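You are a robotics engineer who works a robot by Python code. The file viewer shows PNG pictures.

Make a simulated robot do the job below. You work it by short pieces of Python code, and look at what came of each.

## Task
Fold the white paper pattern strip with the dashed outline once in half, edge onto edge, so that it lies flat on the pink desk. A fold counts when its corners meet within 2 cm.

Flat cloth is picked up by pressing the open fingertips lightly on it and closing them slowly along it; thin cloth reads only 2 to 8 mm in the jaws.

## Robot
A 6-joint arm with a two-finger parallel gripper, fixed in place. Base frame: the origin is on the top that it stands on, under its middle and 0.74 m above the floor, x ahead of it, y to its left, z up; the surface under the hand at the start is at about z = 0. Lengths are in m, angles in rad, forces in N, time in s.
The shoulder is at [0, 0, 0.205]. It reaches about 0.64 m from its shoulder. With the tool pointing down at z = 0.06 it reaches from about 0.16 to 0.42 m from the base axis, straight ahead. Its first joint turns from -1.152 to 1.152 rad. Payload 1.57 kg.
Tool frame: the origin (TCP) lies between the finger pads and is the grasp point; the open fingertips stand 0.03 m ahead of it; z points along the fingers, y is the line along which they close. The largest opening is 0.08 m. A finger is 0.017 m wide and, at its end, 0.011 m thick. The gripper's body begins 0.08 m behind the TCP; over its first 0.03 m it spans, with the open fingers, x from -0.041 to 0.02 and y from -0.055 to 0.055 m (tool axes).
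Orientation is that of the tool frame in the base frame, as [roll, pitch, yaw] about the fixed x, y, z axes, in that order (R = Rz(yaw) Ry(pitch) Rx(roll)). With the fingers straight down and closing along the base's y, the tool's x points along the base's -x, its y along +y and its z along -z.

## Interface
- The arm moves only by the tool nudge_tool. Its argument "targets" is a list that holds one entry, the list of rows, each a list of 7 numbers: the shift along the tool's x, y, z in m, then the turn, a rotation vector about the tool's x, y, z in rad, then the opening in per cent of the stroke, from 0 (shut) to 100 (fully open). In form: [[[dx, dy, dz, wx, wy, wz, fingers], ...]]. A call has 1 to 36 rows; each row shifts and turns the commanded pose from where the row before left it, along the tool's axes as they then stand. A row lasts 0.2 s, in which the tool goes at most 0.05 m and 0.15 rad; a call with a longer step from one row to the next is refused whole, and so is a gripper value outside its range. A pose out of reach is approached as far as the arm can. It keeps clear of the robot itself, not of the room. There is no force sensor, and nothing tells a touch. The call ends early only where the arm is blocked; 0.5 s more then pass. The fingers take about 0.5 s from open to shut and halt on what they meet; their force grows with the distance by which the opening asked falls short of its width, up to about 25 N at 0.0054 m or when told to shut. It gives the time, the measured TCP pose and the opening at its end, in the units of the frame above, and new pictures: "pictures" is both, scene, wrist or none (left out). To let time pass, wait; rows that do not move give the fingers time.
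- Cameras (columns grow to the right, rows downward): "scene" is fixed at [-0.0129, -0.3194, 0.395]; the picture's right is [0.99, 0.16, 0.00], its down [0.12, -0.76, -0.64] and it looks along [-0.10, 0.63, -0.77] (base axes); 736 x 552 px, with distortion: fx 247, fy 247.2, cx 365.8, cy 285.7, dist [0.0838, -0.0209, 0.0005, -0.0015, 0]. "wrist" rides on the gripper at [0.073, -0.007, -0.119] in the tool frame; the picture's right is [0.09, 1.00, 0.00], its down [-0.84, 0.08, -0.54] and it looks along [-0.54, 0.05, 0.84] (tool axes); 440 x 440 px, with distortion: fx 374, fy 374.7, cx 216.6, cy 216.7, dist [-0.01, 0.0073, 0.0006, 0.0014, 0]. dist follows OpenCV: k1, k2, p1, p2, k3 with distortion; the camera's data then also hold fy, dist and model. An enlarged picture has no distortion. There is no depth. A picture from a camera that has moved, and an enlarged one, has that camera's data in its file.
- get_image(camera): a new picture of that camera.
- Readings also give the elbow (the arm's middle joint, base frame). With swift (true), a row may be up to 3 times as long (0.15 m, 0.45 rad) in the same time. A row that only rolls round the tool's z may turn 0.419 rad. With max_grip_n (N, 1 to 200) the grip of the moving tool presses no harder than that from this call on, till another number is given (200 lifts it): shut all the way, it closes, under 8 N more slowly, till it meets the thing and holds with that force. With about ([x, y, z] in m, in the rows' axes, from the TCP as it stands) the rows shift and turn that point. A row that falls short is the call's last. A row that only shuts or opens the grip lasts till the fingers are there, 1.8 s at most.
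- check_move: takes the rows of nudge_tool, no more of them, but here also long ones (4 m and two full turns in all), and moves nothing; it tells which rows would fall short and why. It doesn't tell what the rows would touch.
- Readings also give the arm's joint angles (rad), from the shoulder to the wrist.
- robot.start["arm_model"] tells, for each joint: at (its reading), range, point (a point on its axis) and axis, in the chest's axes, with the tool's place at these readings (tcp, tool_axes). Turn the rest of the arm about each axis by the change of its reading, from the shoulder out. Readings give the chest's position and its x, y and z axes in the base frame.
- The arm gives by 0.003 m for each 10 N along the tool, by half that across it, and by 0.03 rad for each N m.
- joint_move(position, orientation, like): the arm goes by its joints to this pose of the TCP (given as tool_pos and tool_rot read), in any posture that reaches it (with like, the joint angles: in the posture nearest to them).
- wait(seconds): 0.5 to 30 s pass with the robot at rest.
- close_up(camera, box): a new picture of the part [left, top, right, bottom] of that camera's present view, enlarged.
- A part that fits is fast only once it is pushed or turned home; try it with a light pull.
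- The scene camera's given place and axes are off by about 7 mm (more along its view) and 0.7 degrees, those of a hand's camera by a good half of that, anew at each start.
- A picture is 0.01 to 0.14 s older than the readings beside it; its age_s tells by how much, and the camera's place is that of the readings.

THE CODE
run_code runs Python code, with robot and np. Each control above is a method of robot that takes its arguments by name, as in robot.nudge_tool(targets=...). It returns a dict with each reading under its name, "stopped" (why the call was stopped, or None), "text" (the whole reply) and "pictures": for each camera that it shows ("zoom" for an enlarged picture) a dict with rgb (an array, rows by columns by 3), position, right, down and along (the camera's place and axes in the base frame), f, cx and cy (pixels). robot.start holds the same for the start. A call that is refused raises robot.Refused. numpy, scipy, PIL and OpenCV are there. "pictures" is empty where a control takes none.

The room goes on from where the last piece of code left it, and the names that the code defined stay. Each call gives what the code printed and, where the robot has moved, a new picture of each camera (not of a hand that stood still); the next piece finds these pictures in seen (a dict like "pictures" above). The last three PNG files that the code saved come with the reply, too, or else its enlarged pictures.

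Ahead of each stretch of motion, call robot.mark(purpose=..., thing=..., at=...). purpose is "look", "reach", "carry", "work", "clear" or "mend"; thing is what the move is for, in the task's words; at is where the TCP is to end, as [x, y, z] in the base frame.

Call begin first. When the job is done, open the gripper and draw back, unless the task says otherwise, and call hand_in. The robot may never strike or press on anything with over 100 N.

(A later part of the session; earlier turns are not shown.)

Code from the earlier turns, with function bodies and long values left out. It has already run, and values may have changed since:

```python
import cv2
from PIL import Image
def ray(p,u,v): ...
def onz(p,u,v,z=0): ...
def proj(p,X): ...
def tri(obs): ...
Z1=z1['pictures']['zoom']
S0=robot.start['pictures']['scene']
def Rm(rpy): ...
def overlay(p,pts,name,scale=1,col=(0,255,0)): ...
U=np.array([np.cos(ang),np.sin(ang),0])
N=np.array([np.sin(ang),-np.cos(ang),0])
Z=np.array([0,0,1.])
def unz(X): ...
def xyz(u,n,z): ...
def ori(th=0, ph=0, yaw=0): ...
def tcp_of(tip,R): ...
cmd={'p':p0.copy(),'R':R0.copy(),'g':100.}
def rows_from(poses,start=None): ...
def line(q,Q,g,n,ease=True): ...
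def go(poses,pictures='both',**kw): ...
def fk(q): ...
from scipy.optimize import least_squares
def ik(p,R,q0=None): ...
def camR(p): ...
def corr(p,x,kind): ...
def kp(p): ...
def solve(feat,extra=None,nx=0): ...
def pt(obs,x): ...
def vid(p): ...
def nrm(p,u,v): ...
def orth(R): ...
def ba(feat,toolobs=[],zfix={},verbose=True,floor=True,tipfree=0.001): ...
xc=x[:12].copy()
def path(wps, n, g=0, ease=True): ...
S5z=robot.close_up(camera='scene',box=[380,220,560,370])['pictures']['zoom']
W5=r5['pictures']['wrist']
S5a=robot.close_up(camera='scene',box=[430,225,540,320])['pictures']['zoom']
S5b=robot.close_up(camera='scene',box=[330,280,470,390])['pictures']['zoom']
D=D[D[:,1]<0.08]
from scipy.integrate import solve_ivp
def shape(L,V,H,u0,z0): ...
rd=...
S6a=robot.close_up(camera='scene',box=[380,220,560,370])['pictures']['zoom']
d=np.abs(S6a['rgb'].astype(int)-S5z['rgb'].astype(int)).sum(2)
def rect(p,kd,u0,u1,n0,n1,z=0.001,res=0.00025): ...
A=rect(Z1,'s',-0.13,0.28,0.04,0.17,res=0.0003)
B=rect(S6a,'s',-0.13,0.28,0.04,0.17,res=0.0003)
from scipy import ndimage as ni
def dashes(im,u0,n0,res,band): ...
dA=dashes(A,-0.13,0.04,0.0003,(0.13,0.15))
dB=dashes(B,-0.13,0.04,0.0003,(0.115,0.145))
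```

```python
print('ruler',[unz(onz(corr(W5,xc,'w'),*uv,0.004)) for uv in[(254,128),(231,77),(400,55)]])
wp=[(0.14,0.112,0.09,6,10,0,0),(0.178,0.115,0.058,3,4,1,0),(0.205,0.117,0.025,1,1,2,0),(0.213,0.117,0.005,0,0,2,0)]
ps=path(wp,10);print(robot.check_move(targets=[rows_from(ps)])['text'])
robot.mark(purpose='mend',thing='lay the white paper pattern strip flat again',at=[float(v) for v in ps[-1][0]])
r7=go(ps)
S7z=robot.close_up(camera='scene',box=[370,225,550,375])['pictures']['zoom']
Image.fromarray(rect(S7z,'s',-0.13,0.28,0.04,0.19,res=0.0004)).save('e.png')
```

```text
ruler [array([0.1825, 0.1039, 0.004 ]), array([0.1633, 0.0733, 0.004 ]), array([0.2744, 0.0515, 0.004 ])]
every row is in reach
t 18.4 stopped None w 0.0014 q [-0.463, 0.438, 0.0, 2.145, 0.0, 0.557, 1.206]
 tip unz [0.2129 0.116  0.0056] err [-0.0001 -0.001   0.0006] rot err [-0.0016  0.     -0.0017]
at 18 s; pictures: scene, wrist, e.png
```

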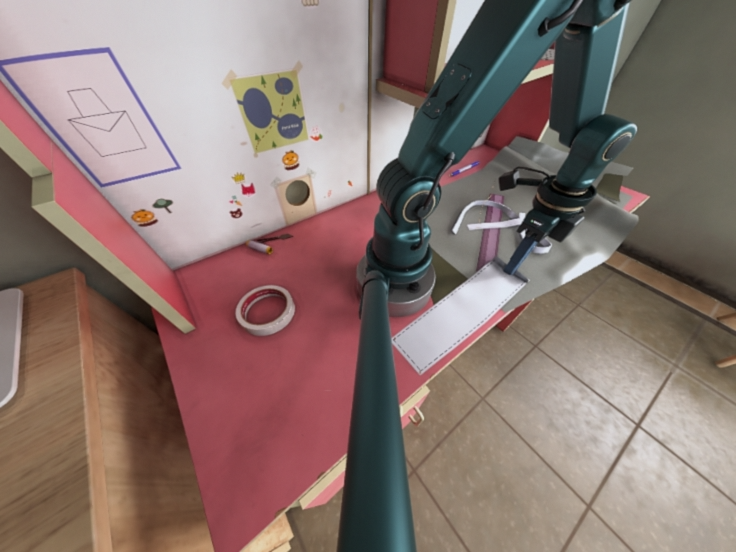

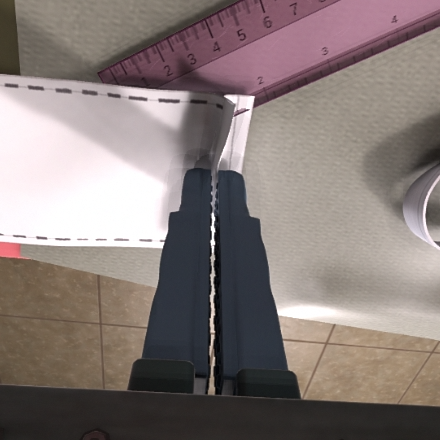

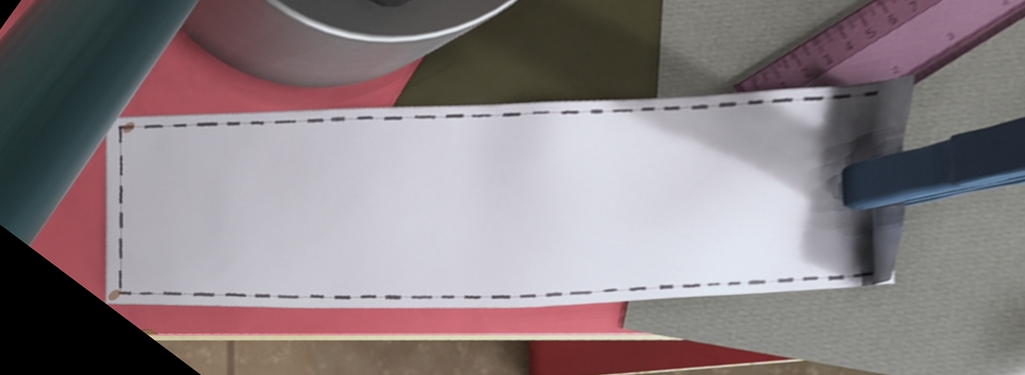

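```python
_=robot.close_up(camera='wrist',box=[180,60,290,170]);_=robot.close_up(camera='scene',box=[475,245,540,295])
```

```text
at 18 s; pictures: 071_zoom.png, 072_zoom.png
```

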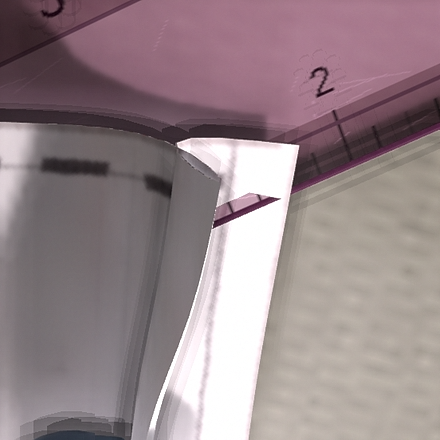

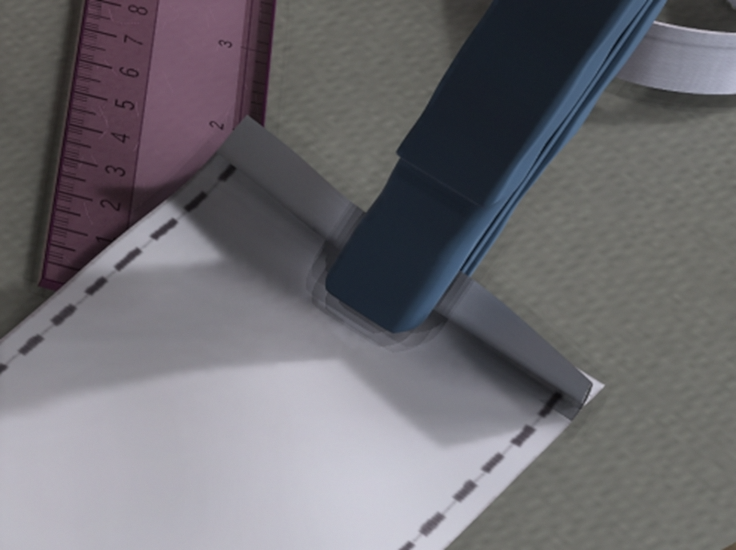

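```python
robot.mark(purpose='clear',thing='far end of the white paper pattern strip',at=[float(v) for v in tcp_of(xyz(0.205,0.117,0.035),ori(0,0,2))])
R=cmd['R'];p=cmd['p']
ps=[(p+Z*0.0005*i,R,g) for i,g in enumerate((12,26,40),1)]
go_first=ps
wp=[(0.213,0.117,0.0065,0,0,2,40),(0.208,0.117,0.03,0,0,2,52),(0.185,0.118,0.052,2,0,2,58),(0.15,0.119,0.058,5,0,2,62)]
ps=ps+path(wp,7);print(robot.check_move(targets=[rows_from(ps)])['text'])
r8=go(ps)
S8z=robot.close_up(camera='scene',box=[370,225,550,375])['pictures']['zoom']
Image.fromarray(rect(S8z,'s',-0.13,0.28,0.04,0.19,res=0.0004)).save('e.png')
```

```text
every row is in reach
t 21.6 stopped None w 0.0493 q [-0.25, 0.136, 0.0, 2.236, 0.099, 0.822, 0.923]
 tip unz [0.1516 0.118  0.0582] err [ 0.0017 -0.001   0.0002] rot err [ 0.0027 -0.0003 -0.0007]
at 22 s; pictures: scene, wrist, e.png
```

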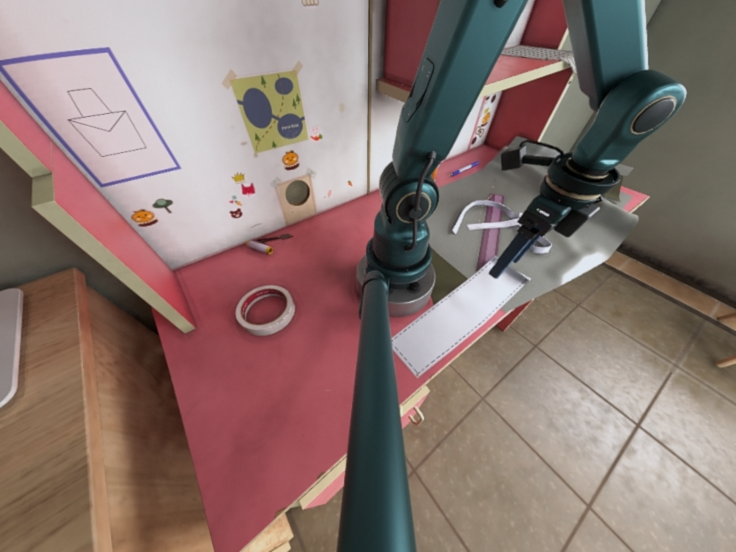

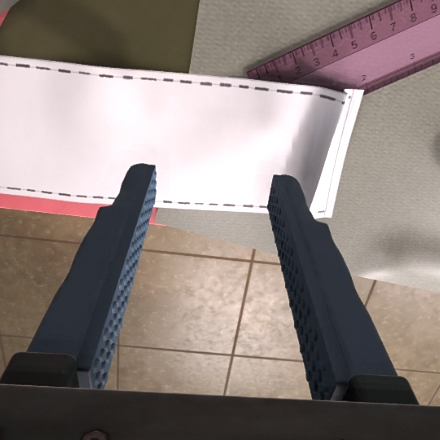

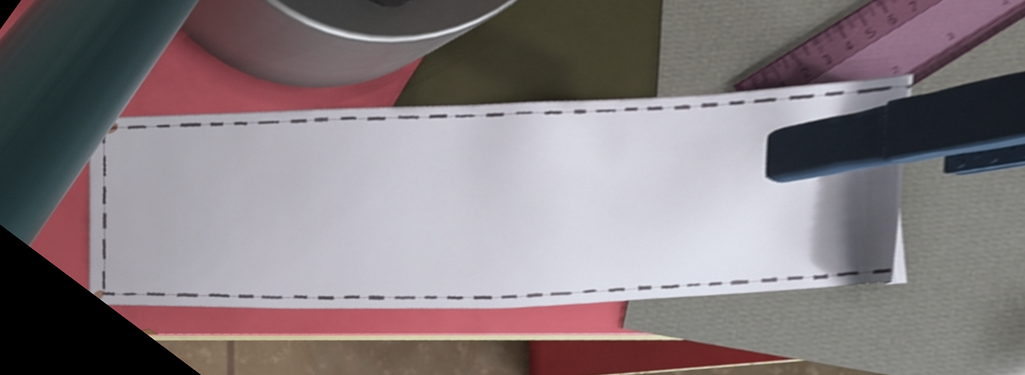

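```python
W8=r8['pictures']['wrist']
W8z=robot.close_up(camera='wrist',box=[240,75,390,225])['pictures']['zoom'];S8a=robot.close_up(camera='scene',box=[475,245,540,295])['pictures']['zoom']
S8n=robot.close_up(camera='scene',box=[380,315,470,385])['pictures']['zoom']
```

```text
at 22 s; pictures: 077_zoom.png, 078_zoom.png, 079_zoom.png
```

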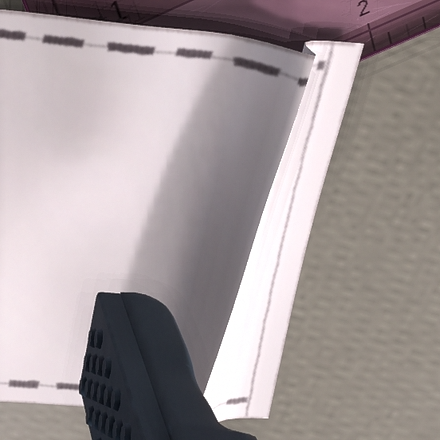

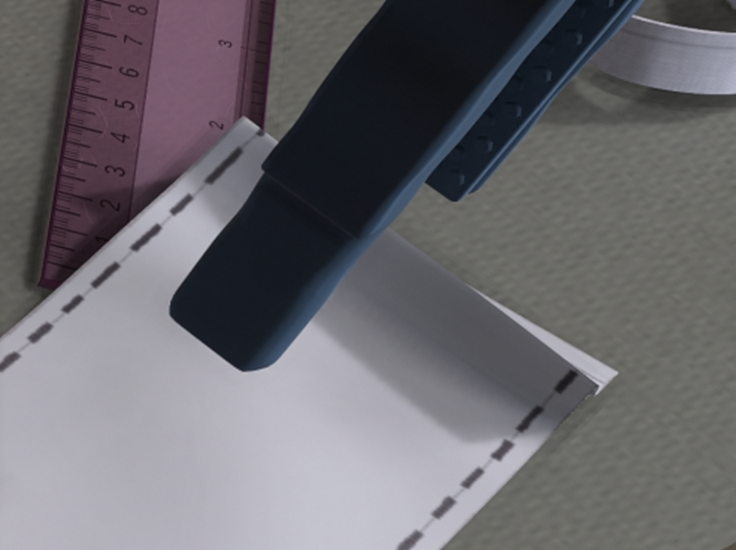

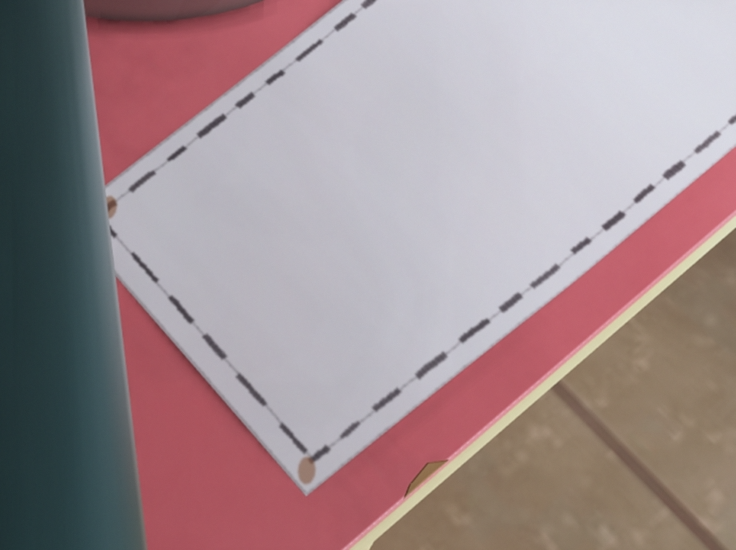

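```python
cw,cs_=corr(W8z,xc,'w'),corr(S8a,xc,'s')
for nm,a,b in[('crestL',(315,54),(244,116)),('farR',(270,418),(618,373)),('dashL1',(256,66),(225,165)),('dashL2',(194,54),(181,205)),('dashL3',(131,48),(146,237)),('dashL4',(63,41),(105,275))]:
    X,e=tri([(cw,*a),(cs_,*b)]);print(nm,unz(X),e[0].round(4))
print('farL',unz(onz(cw,363,43,0.003)),'valleyL',unz(onz(cw,305,42,0.003)))
print('edge mid',[unz(onz(cw,*uv,0.001)) for uv in[(330,150),(308,230),(290,310)]])
print('crest',[unz(onz(cw,*uv,0.011)) for uv in[(280,160),(257,240),(230,320),(205,392)]])
print('crest s',[unz(onz(cs_,*uv,0.011)) for uv in[(392,231),(470,286),(598,387)]])
print('valley near s',[unz(onz(cs_,*uv,0.002)) for uv in[(325,320),(465,440),(540,430)]])
print('nearR',unz(onz(corr(S8n,xc,'s'),307,496,0.001)),unz(onz(corr(S8n,xc,'s'),115,272,0.001)))
Image.fromarray(rect(W8,'w',0.14,0.26,0.06,0.17,z=0.002,res=0.0002)).save('e.png')
```

```text
crestL [0.2154 0.0759 0.0168] 0.0001
farR [0.2335 0.1533 0.    ] 0.0002
dashL1 [0.2075 0.0798 0.0112] 0.0001
dashL2 [0.1973 0.0796 0.0063] 0.0001
dashL3 [0.186  0.0803 0.005 ] 0.0
dashL4 [0.1738 0.081  0.0027] 0.0
farL [0.2285 0.0744 0.003 ] valleyL [0.2179 0.0755 0.003 ]
edge mid [array([0.2291, 0.0946, 0.001 ]), array([0.2294, 0.1107, 0.001 ]), array([0.2306, 0.1279, 0.001 ])]
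crest [array([0.2164, 0.0956, 0.011 ]), array([0.2162, 0.1111, 0.011 ]), array([0.2152, 0.1279, 0.011 ]), array([0.2141, 0.144 , 0.011 ])]
crest s [array([0.2184, 0.1095, 0.011 ]), array([0.2176, 0.1265, 0.011 ]), array([0.214 , 0.1547, 0.011 ])]
valley near s [array([0.1984, 0.1129, 0.002 ]), array([0.1934, 0.1456, 0.002 ]), array([0.2066, 0.1525, 0.002 ])]
nearR [-0.0947  0.1621  0.001 ] [-0.0942  0.1036  0.001 ]
at 22 s; pictures: e.png
```

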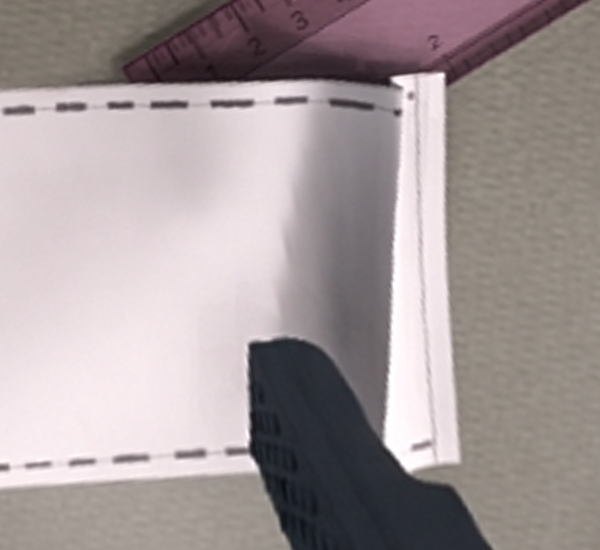

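```python
wp=[(0.15,0.119,0.058,5,0,2,62),(0.188,0.120,0.046,2,0,2,48),(0.205,0.1205,0.024,0,0,2,38),(0.206,0.1205,0.012,0,0,2,37.5)]
ps=path(wp,6)
R=ori(0,0,2)
ps+=[(tcp_of(xyz(0.206,0.1205,z),R),R,37.5) for z in(0.006,0.002,-0.0008,-0.0008)]
robot.mark(purpose='mend',thing='smooth the stray ridge in the white paper pattern strip',at=[float(v) for v in ps[-1][0]])
print(robot.check_move(targets=[rows_from(ps)])['text'])
r9=go(ps)
W9z=robot.close_up(camera='wrist',box=[120,70,320,270])['pictures']['zoom'];S9a=robot.close_up(camera='scene',box=[475,245,540,295])['pictures']['zoom']
```

```text
every row is in reach
t 23.8 stopped None w 0.0302 q [-0.436, 0.44, 0.0, 2.166, 0.0, 0.538, 1.18]
 tip unz [0.2079 0.1201 0.0032] err [ 0.0019 -0.0004  0.004 ] rot err [-0.0016 -0.001  -0.0007]
at 24 s; pictures: scene, wrist, 082_zoom.png, 083_zoom.png
```

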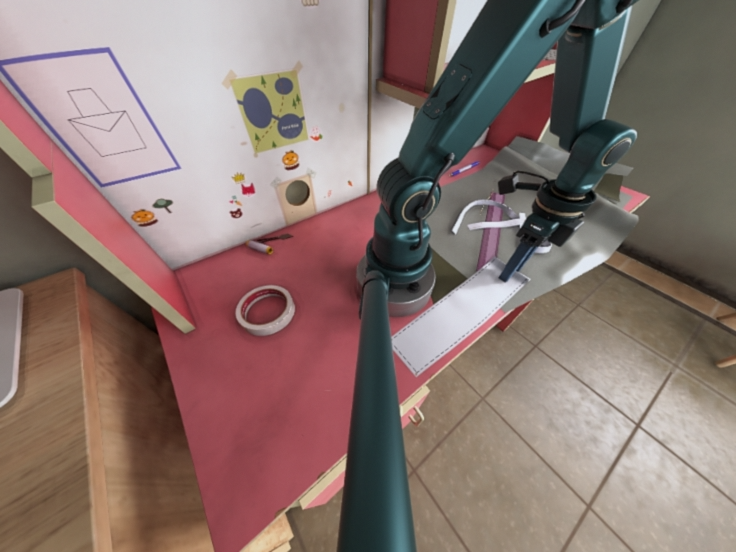

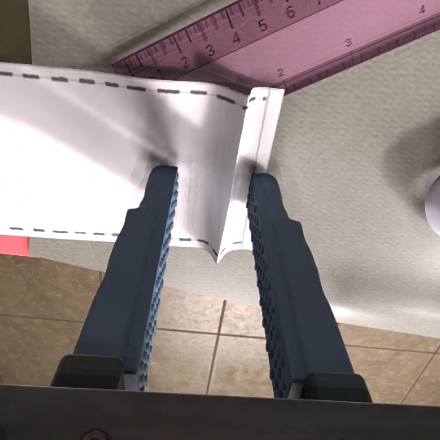

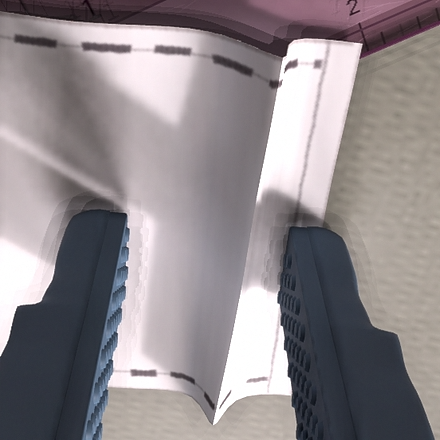

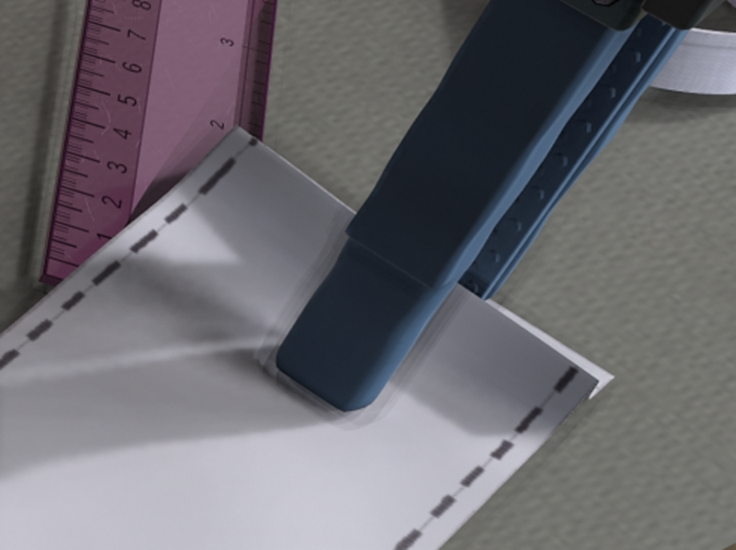

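```python
S9b=robot.close_up(camera='scene',box=[400,100,680,330])['pictures']['zoom']
S9c=robot.close_up(camera='scene',box=[440,180,560,290])['pictures']['zoom']
def crop(p): return cv2.resize(p['rgb'][175:290,435:565],None,fx=4,fy=4,interpolation=cv2.INTER_CUBIC)
Image.fromarray(np.vstack([np.hstack([crop(S0),crop(r7['pictures']['scene'])]),np.hstack([crop(r8['pictures']['scene']),crop(r9['pictures']['scene'])])])).save('e.png')
Image.fromarray(S9c['rgb']).save('f.png');Image.fromarray(S9b['rgb']).save('g.png')
```

```text
at 24 s; pictures: e.png, f.png, g.png
```

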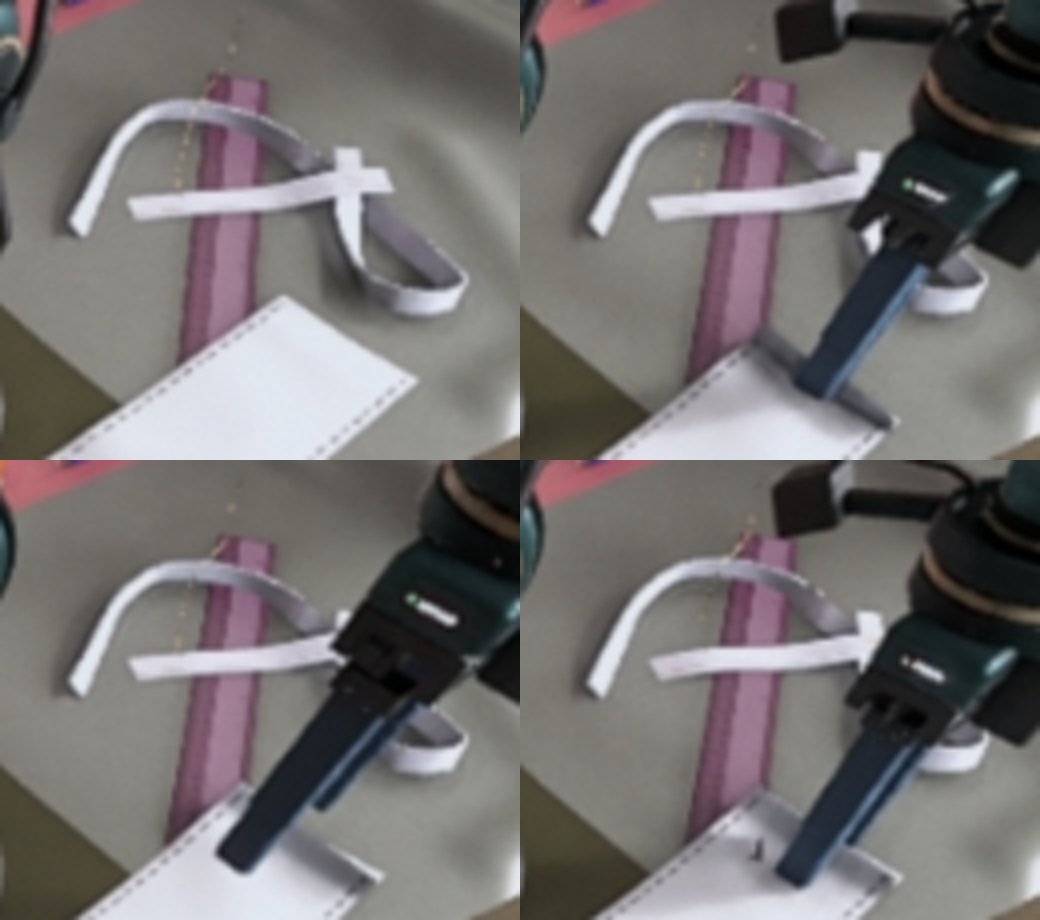

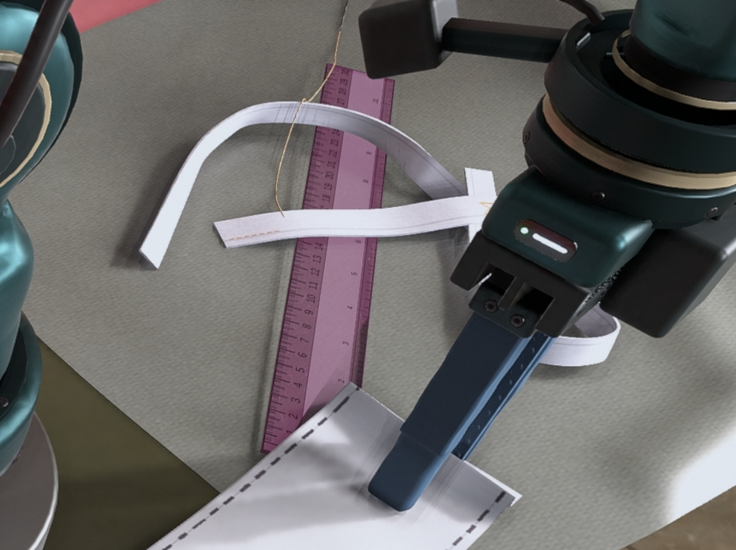

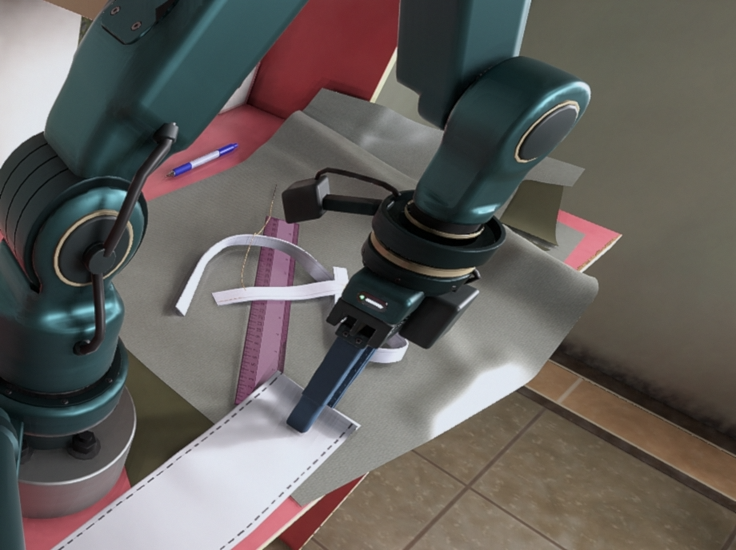

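```python
R=cmd['R'];p=cmd['p']
r10=go([(p,R,g) for g in np.linspace(37.5,64,7)[1:]])
W10z=robot.close_up(camera='wrist',box=[120,70,320,270])['pictures']['zoom'];S10a=robot.close_up(camera='scene',box=[475,245,540,295])['pictures']['zoom']
```

```text
t 25.6 stopped None w 0.0505 q [-0.436, 0.442, 0.0, 2.162, 0.0, 0.534, 1.18]
 tip unz [0.2082 0.1205 0.0022] err [0.0021 0.0001 0.003 ] rot err [-0.0026  0.002  -0.0017]
at 26 s; pictures: scene, wrist, 088_zoom.png, 089_zoom.png
```

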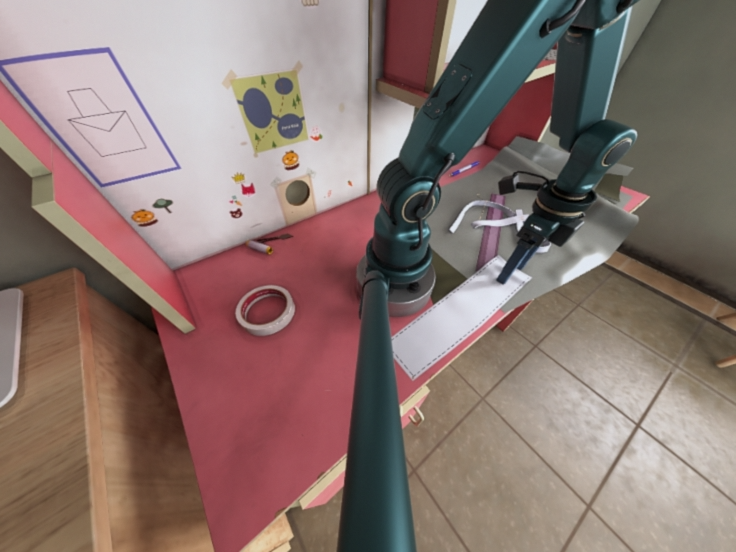

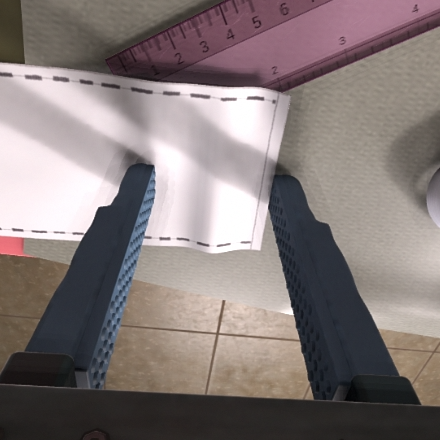

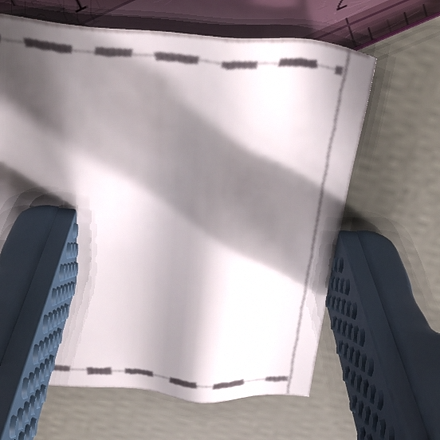

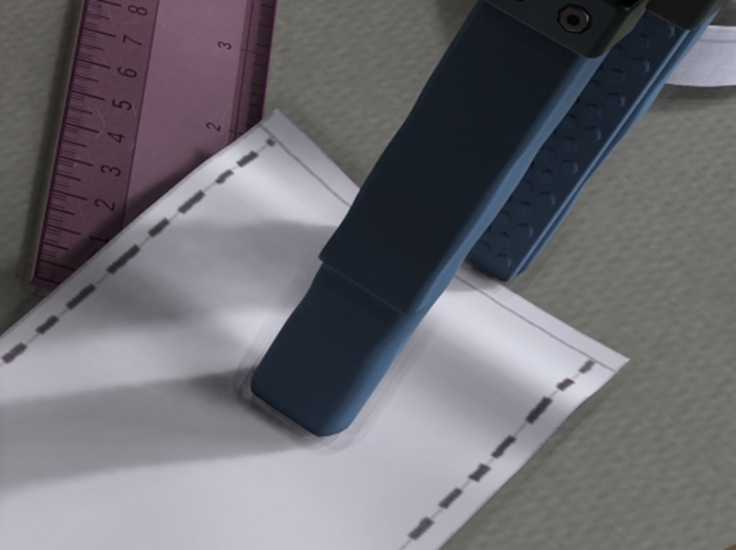

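```python
for th in(6,8,9,10,12):
    R=ori(th,0,2);print(th,ik(tcp_of(xyz(0.065,0.118,0.0),R),R,[0.1,0.2,0,2.4,0,.6,0.6]))
wp=[(0.206,0.1205,-0.0008,0,0,2,64),(0.203,0.1205,0.018,0,0,2,64),(0.18,0.120,0.042,3,0,2,64),(0.13,0.119,0.05,7,0,2,64)]
ps=path(wp,7);print(robot.check_move(targets=[rows_from(ps)])['text'])
robot.mark(purpose='reach',thing='middle of the white paper pattern strip',at=[float(v) for v in tcp_of(xyz(0.065,0.118,0.0),ori(9,0,2))])
r11=go(ps)
W11=r11['pictures']['wrist']
W11z=robot.close_up(camera='wrist',box=[270,60,430,220])['pictures']['zoom']
S11z=robot.close_up(camera='scene',box=[370,225,550,385])['pictures']['zoom']
Image.fromarray(np.vstack([rect(S11z,'s',-0.13,0.28,0.04,0.19,res=0.0004),rect(W11,'w',-0.13,0.28,0.04,0.19,res=0.0004)])).save('e.png')
Image.fromarray(W11z['rgb']).save('f.png')
```

```text
6 [ 0.0931  0.2289 -0.      2.5838  0.1573  0.4167  0.5055]
8 [0.126  0.2564 0.     2.5388 0.1804 0.4668 0.4532]
9 [ 0.1413  0.2705 -0.      2.5168  0.1893  0.4913  0.4308]
10 [ 0.1557  0.2848 -0.      2.495   0.197   0.5155  0.4105]
12 [ 0.1826  0.314  -0.      2.4521  0.2091  0.5632  0.3751]
every row is in reach
t 27.5 stopped None w 0.0513 q [-0.155, 0.133, 0.0, 2.29, 0.134, 0.796, 0.803]
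 tip unz [0.1324 0.1182 0.0509] err [ 0.0022 -0.0008  0.0009] rot err [-0.0045 -0.0022 -0.0007]
at 28 s; pictures: scene, wrist, e.png, f.png
```

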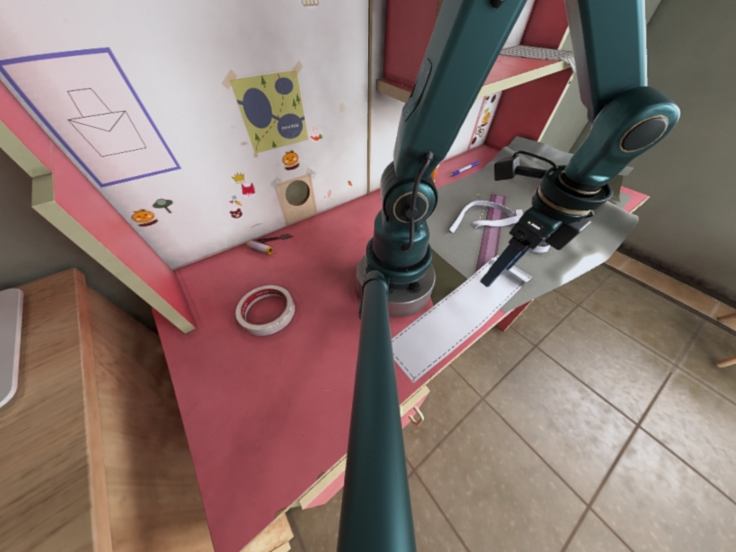

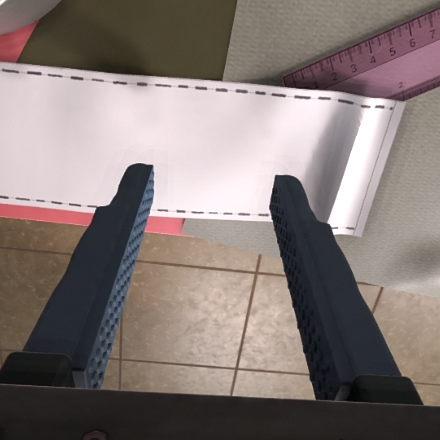

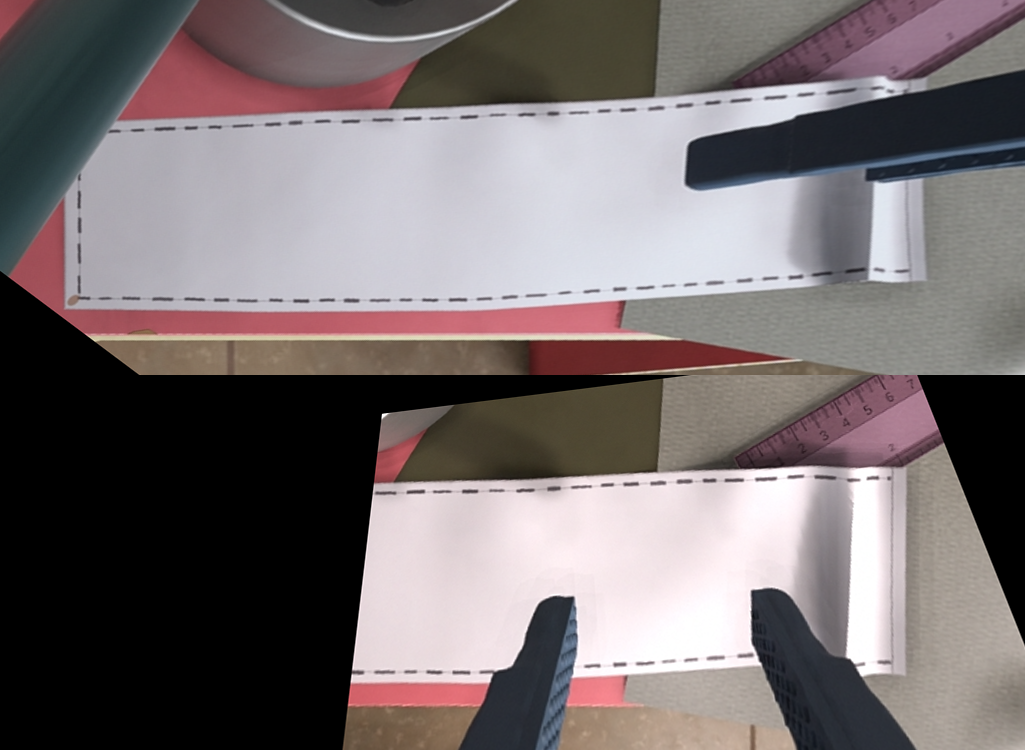

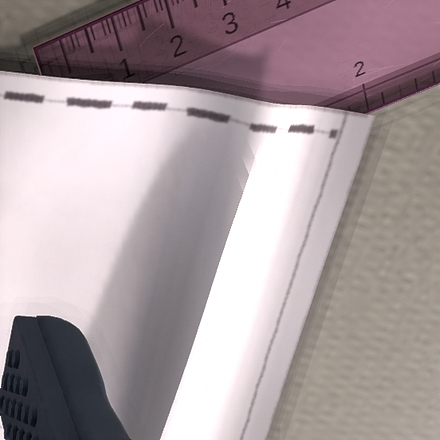

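```python
S11a=robot.close_up(camera='scene',box=[475,245,540,295])['pictures']['zoom']
W11b=robot.close_up(camera='wrist',box=[290,170,370,250])['pictures']['zoom']
W11c=robot.close_up(camera='wrist',box=[320,70,410,160])['pictures']['zoom']
```

```text
at 28 s; pictures: 096_zoom.png, 097_zoom.png, 098_zoom.png
```

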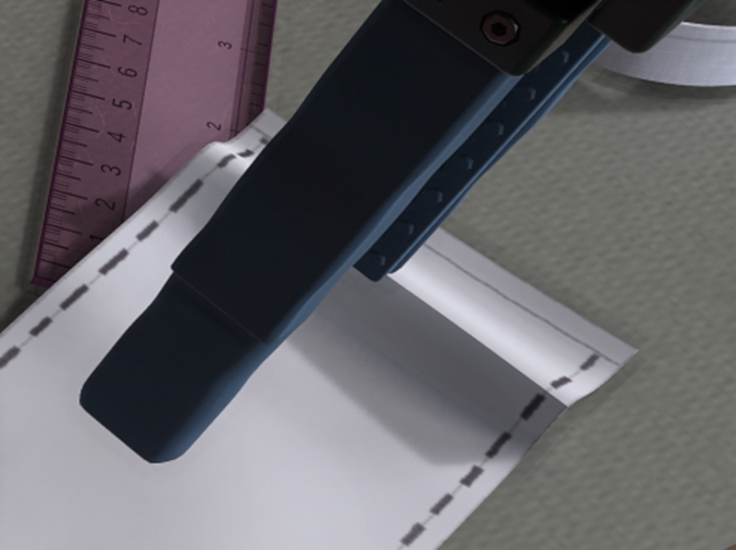

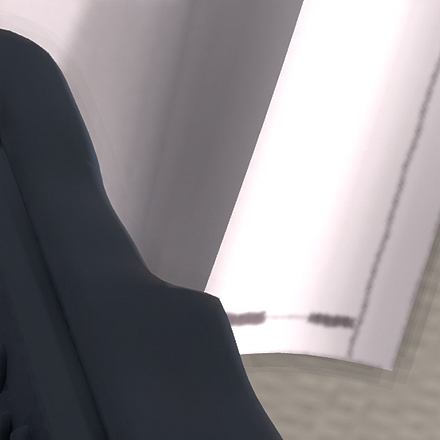

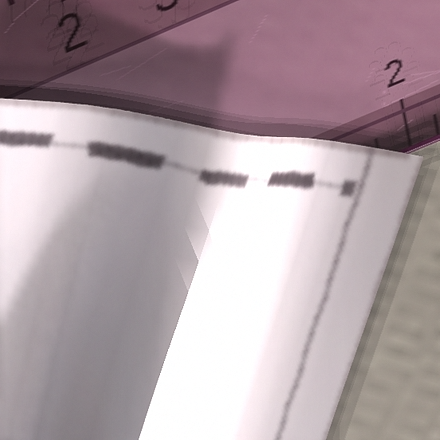

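```python
cs_=corr(S11a,xc,'s')
for nm,p,a,b in[('farR',W11b,(392,370),(638,351)),('dR0',W11b,(331,320),(590,362)),('dR1',W11b,(245,318),(561,381)),('farL',W11c,(421,156),(269,108)),('dL0',W11c,(291,180),(247,152)),('dL1',W11c,(224,178),(227,160)),('dL2',W11c,(126,155),(186,196)),('dL3',W11z,(150,106),(147,232)),('dL4',W11z,(89,103),(113,261)),('dL5',W11z,(24,97),(75,296))]:
    X,e=tri([(corr(p,xc,'w'),*a),(cs_,*b)]);print(nm,unz(X),e[0].round(4))
print(unz(onz(cs_,568,405,0.008)),unz(onz(corr(W11b,xc,'w'),205,290,0.008)),unz(onz(cs_,568,405,0.011)),unz(onz(corr(W11b,xc,'w'),205,290,0.011)))
A=rect(S11z,'s',-0.13,0.28,0.04,0.19,res=0.0003);print(dashes(A,-0.13,0.04,0.0003,(0.14,0.165))[:,:2].T)
B=rect(W11,'w',-0.13,0.28,0.04,0.19,res=0.0003);print(dashes(B,-0.13,0.04,0.0003,(0.14,0.165))[:,:2].T)
print(dashes(A,-0.13,0.04,0.0003,(0.075,0.1))[:,:2].T);print(dashes(B,-0.13,0.04,0.0003,(0.075,0.1))[:,:2].T)
A0=rect(Z1,'s',-0.13,0.28,0.04,0.19,res=0.0003);print(dashes(A0,-0.13,0.04,0.0003,(0.07,0.085))[:,:2].T)
```

```text
farR [0.2265 0.1546 0.0124] 0.0002
dR0 [0.2192 0.1504 0.0105] 0.0001
dR1 [0.2089 0.1503 0.0122] 0.0004
farL [0.2265 0.076  0.0126] 0.0001
dL0 [0.2145 0.0802 0.0109] 0.0001
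dL1 [0.2061 0.0804 0.014 ] 0.0002
dL2 [0.1971 0.0799 0.0091] 0.0003
dL3 [0.1869 0.08   0.0055] 0.0003
dL4 [0.1752 0.0809 0.0056] 0.0003
dL5 [0.1631 0.0816 0.0044] 0.0001
[0.2092 0.1533 0.008 ] [0.2057 0.1497 0.008 ] [0.2057 0.1538 0.011 ] [0.2045 0.1484 0.011 ]
[[-0.0993 -0.0882 -0.0775 -0.0652 -0.0523 -0.0415 -0.0312 -0.0198 -0.0096
   0.0006  0.0104  0.0219  0.0323  0.0419  0.0531  0.0637  0.0737  0.0842
   0.0958  0.1064  0.1177  0.128   0.1373  0.1461  0.1557  0.1678  0.178
   0.1881  0.1989  0.212   0.2215  0.2307]
 [ 0.1596  0.1592  0.1592  0.1595  0.1595  0.1598  0.1601  0.1599  0.1602
   0.1599  0.16    0.16    0.1598  0.1598  0.1598  0.1593  0.1587  0.158
   0.1569  0.1563  0.1555  0.1549  0.1541  0.1536  0.153   0.152   0.1512
   0.1507  0.1494  0.148   0.1478  0.1483]]
[[0.013  0.0237 0.0341 0.0436 0.0544 0.0643 0.0986 0.1068 0.1177 0.1278
  0.1374 0.1463 0.156  0.1681 0.2236]
 [0.1588 0.1587 0.1586 0.1587 0.1588 0.1586 0.1442 0.1562 0.1556 0.1552
  0.1543 0.1537 0.1531 0.1521 0.1547]]
[[-0.0842 -0.0751 -0.064  -0.0537 -0.0441 -0.0331 -0.0208 -0.0119 -0.0011
   0.0102  0.0228  0.0348  0.0453  0.0575  0.069   0.0806  0.0909  0.0911
   0.1015  0.1116  0.121   0.1325  0.1436  0.155   0.1661  0.18    0.1921
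   0.2064  0.2208]
 [ 0.0923  0.0919  0.0914  0.091   0.0906  0.0902  0.0895  0.0889  0.0883
   0.0884  0.0878  0.0873  0.0872  0.0866  0.0858  0.0857  0.0801  0.0853
   0.0849  0.0842  0.0838  0.0831  0.082   0.081   0.08    0.0788  0.0776
   0.0764  0.0751]]
[[0.0241 0.0363 0.0467 0.0578 0.0685 0.0756 0.0799 0.0914 0.1023 0.1128
  0.1223 0.1288 0.1331 0.1435 0.1531 0.1537 0.1626 0.1634 0.1763 0.1881
  0.2    0.2112 0.2192]
 [0.087  0.0866 0.0865 0.0864 0.0861 0.081  0.086  0.0852 0.0846 0.0838
  0.0835 0.0781 0.0831 0.0824 0.0763 0.082  0.0761 0.082  0.0815 0.0805
  0.0808 0.0819 0.0811]]
[[-0.0513 -0.0406 -0.0297 -0.0193 -0.0097  0.0005  0.0137  0.0227  0.0336
   0.0447  0.0576  0.0694  0.0801  0.0925  0.1045  0.1155  0.1162  0.1272
   0.1376  0.148   0.1579  0.1693  0.1804  0.1909  0.2007  0.2128  0.224
   0.2352  0.2467  0.2575]
 [ 0.075   0.0751  0.0751  0.0752  0.0752  0.0752  0.0754  0.0751  0.0751
   0.0757  0.0759  0.076   0.0763  0.0763  0.0758  0.0705  0.0761  0.0762
   0.0763  0.076   0.076   0.0759  0.0754  0.0752  0.0751  0.0751  0.0748
   0.0748  0.0747  0.0743]]
at 28 s; pictures: none, as the robot has not moved
```

```python
_=robot.close_up(camera='wrist',box=[0,0,90,90])['pictures']['zoom'];Image.fromarray(_['rgb']).save('e.png')
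_=robot.close_up(camera='scene',box=[485,295,525,325])['pictures']['zoom'];Image.fromarray(_['rgb']).save('f.png')
Image.fromarray(np.vstack([rect(S5a,'s',-0.02,0.16,0.04,0.19,z=0,res=0.0003),rect(W5,'w',-0.02,0.16,0.04,0.19,z=0,res=0.0003)])).save('g.png')
```

```text
at 28 s; pictures: e.png, f.png, g.png
```

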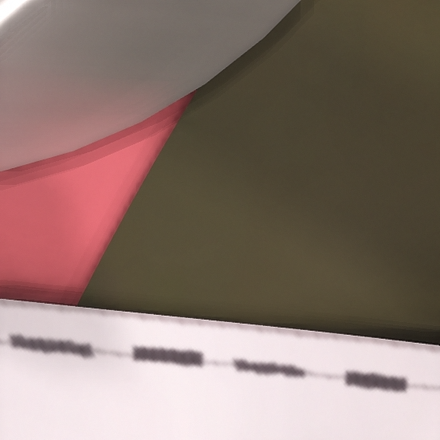

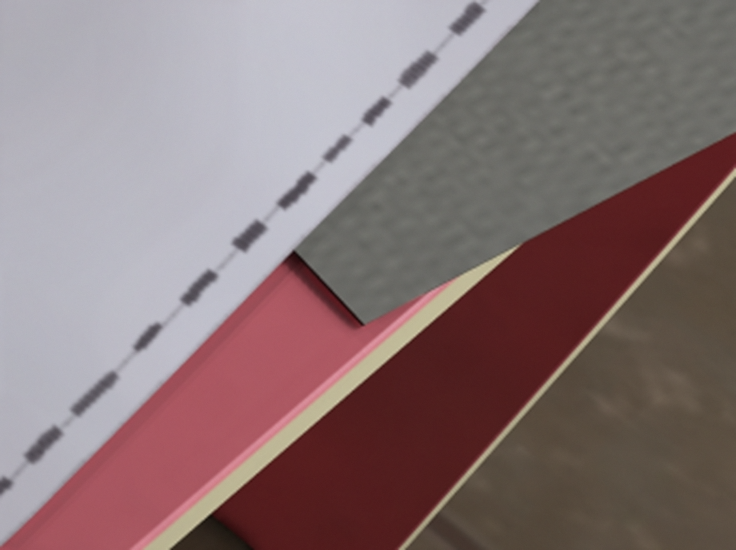

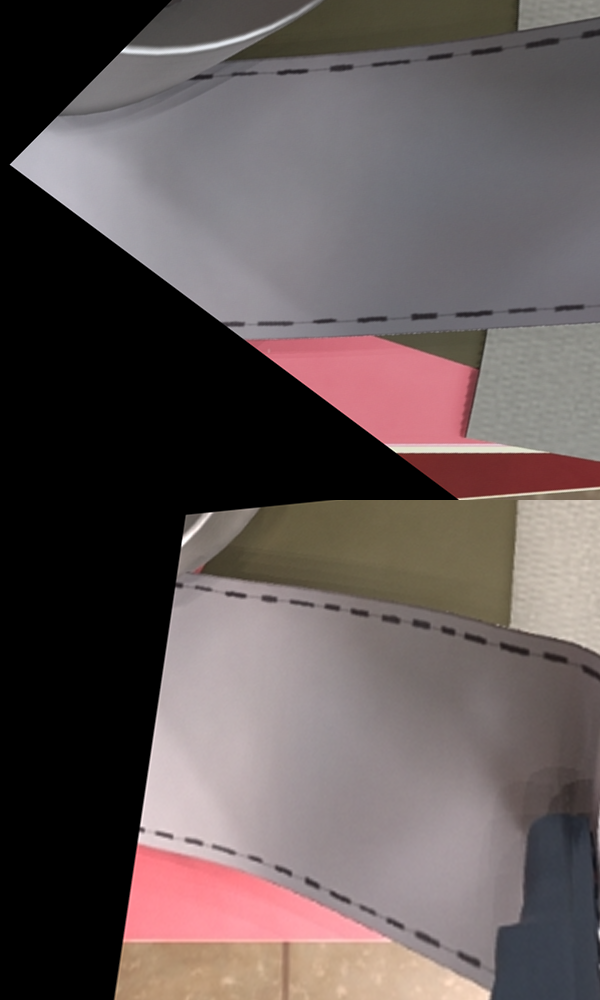

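```python
import time
def simhalf(prof,L=0.075,ya=np.deg2rad(50),muf=1.2,mud=0.5,seg=True,dt=2e-4,snap=0.25):
    h=0.0121;n=15;g=9.81;kb=g*L**3/h;ks=6e4;kc=4e4;rad=0.0007
    X=np.c_[np.arange(n)*h,np.full(n,rad)];X[:3,1]+=[3e-4,2e-4,1e-4];V=np.zeros_like(X);rest=np.zeros(n-1);m=np.full((n,1),h);m[0]=h/2
    prof=np.array(prof,float);T=prof[-1,0];out=[];sd=np.zeros(n);sf=np.zeros(n);sc=0.;ns=int(T/dt)
    ts=np.arange(ns+2)*dt;FX=np.interp(ts,prof[:,0],prof[:,1])/2;FZ=np.interp(ts,prof[:,0],prof[:,2])
    for it in range(ns+1):
        fx,fz=FX[it],FZ[it];vf=np.array([FX[it+1]-fx,FZ[it+1]-fz])/dt
        E=X[1:]-X[:-1];l=np.hypot(E[:,0],E[:,1]);t=E/l[:,None];a=np.arctan2(t[:,1],t[:,0]);nn=np.c_[-t[:,1],t[:,0]]
        th=np.r_[2*a[0],np.diff(a)];e=th-rest;rest+=e-np.clip(e,-ya,ya);M=kb*(th-rest)
        dV=V[1:]-V[:-1];om=(dV*nn).sum(1)/l;M=M+kb*3e-4*np.r_[2*om[0],np.diff(om)]
        tq=M-np.r_[M[1:],0]
        f=(ks*(l-h)+8*(dV*t).sum(1))[:,None]*t+(tq/l)[:,None]*nn
        F=-m*V*15;F[:,1]-=m[:,0]*g;F[:-1]+=f;F[1:]-=f
        Nn=np.maximum(0,kc*(rad-X[:,1]));sd=np.clip(sd+V[:,0]*dt*kc*.5,-mud*Nn,mud*Nn);F[:,1]+=Nn-5*V[:,1]*(Nn>0);F[:,0]-=sd
        F[1:,0]+=np.maximum(0,kc*(rad-X[1:,0]))
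        c=np.c_[np.clip(X[:,0],fx+5e-4,fx+0.008),np.maximum(X[:,1],fz+5e-4)];d=X-c;dl=np.hypot(d[:,0],d[:,1])+1e-12;nv=d/dl[:,None];Nf=np.maximum(0,kc*(rad+5e-4-dl))*(dl>1e-9)
        tv=np.c_[-nv[:,1],nv[:,0]];rv=V-vf;sf=np.clip(sf+(rv*tv).sum(1)*dt*kc*.5,-muf*Nf,muf*Nf);F+=(Nf-3*(rv*nv).sum(1)*(Nf>0))[:,None]*nv-sf[:,None]*tv
        if seg:
            q=np.array([fx+5e-4,fz+5e-4]);s=((q-X[:-1])*t).sum(1)/l;dd=((q-X[:-1])*nn).sum(1);ok=np.nonzero((s>0)&(s<1)&(dd<rad+5e-4)&(dd>-0.002))[0]
            if len(ok):
                i=ok[0];Nc=kc*(rad+5e-4-dd[i]);r=V[i]*(1-s[i])+V[i+1]*s[i]-vf;sc=np.clip(sc+r@t[i]*dt*kc*.5,-muf*Nc,muf*Nc);ff=-(Nc+3*r@nn[i])*nn[i]-sc*t[i];F[i]+=ff*(1-s[i]);F[i+1]+=ff*s[i]
            else: sc=0.
        V+=F/m*dt;V[0,0]=0;X+=V*dt
        if it%int(snap/dt)==0: out.append((it*dt,fx*2,fz,X.copy(),np.rad2deg(th),np.rad2deg(rest.copy())))
    return out
def show(o):
    for t,w_,fz,X,th,rs in o: print('%.2f w%.0f fz%.0f top%.0f'%(t,w_*1e3,fz*1e3,X[0,1]*1e3),th[:7].round(),rs[:6].round())
t0=time.time()
z0=0.0008
show(simhalf([(0,.071,.002),(.1,.071,z0),(1.1,.024,z0),(1.3,.018,.006),(1.6,.012,.02),(2,.006,.045),(2.3,.003,.07)],snap=.2));print(time.time()-t0)
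```

```text
0.00 w71 fz2 top1 [-1.  0. -0.  0.  0.  0.  0.] [0. 0. 0. 0. 0. 0.]
0.20 w66 fz1 top1 [-1. -1. -0.  3. -1. -0. -0.] [0. 0. 0. 0. 0. 0.]
0.40 w57 fz1 top1 [-1. -1.  0.  2. -1. -0. -0.] [0. 0. 0. 0. 0. 0.]
0.60 w48 fz1 top1 [-1. -1.  2. -1. -0. -0.  0.] [0. 0. 0. 0. 0. 0.]
0.80 w38 fz1 top1 [-1. -0.  3. -1. -0. -0.  0.] [0. 0. 0. 0. 0. 0.]
1.00 w29 fz1 top1 [-2.  2. -0. -0. -0.  0.  0.] [0. 0. 0. 0. 0. 0.]
1.20 w21 fz3 top1 [-0.  0.  0.  0. -0. -0.  0.] [0. 0. 0. 0. 0. 0.]
1.40 w16 fz11 top1 [-0.  0.  0.  0. -0. -0.  0.] [0. 0. 0. 0. 0. 0.]
1.60 w12 fz20 top1 [-0.  0.  0.  0. -0. -0.  0.] [0. 0. 0. 0. 0. 0.]
1.80 w9 fz32 top1 [-0.  0.  0.  0. -0. -0.  0.] [0. 0. 0. 0. 0. 0.]
2.00 w6 fz45 top1 [-0.  0.  0.  0. -0. -0.  0.] [0. 0. 0. 0. 0. 0.]
2.20 w4 fz62 top1 [-0.  0.  0.  0. -0. -0.  0.] [0. 0. 0. 0. 0. 0.]
2.774904727935791
at 28 s; pictures: none, as the robot has not moved
```

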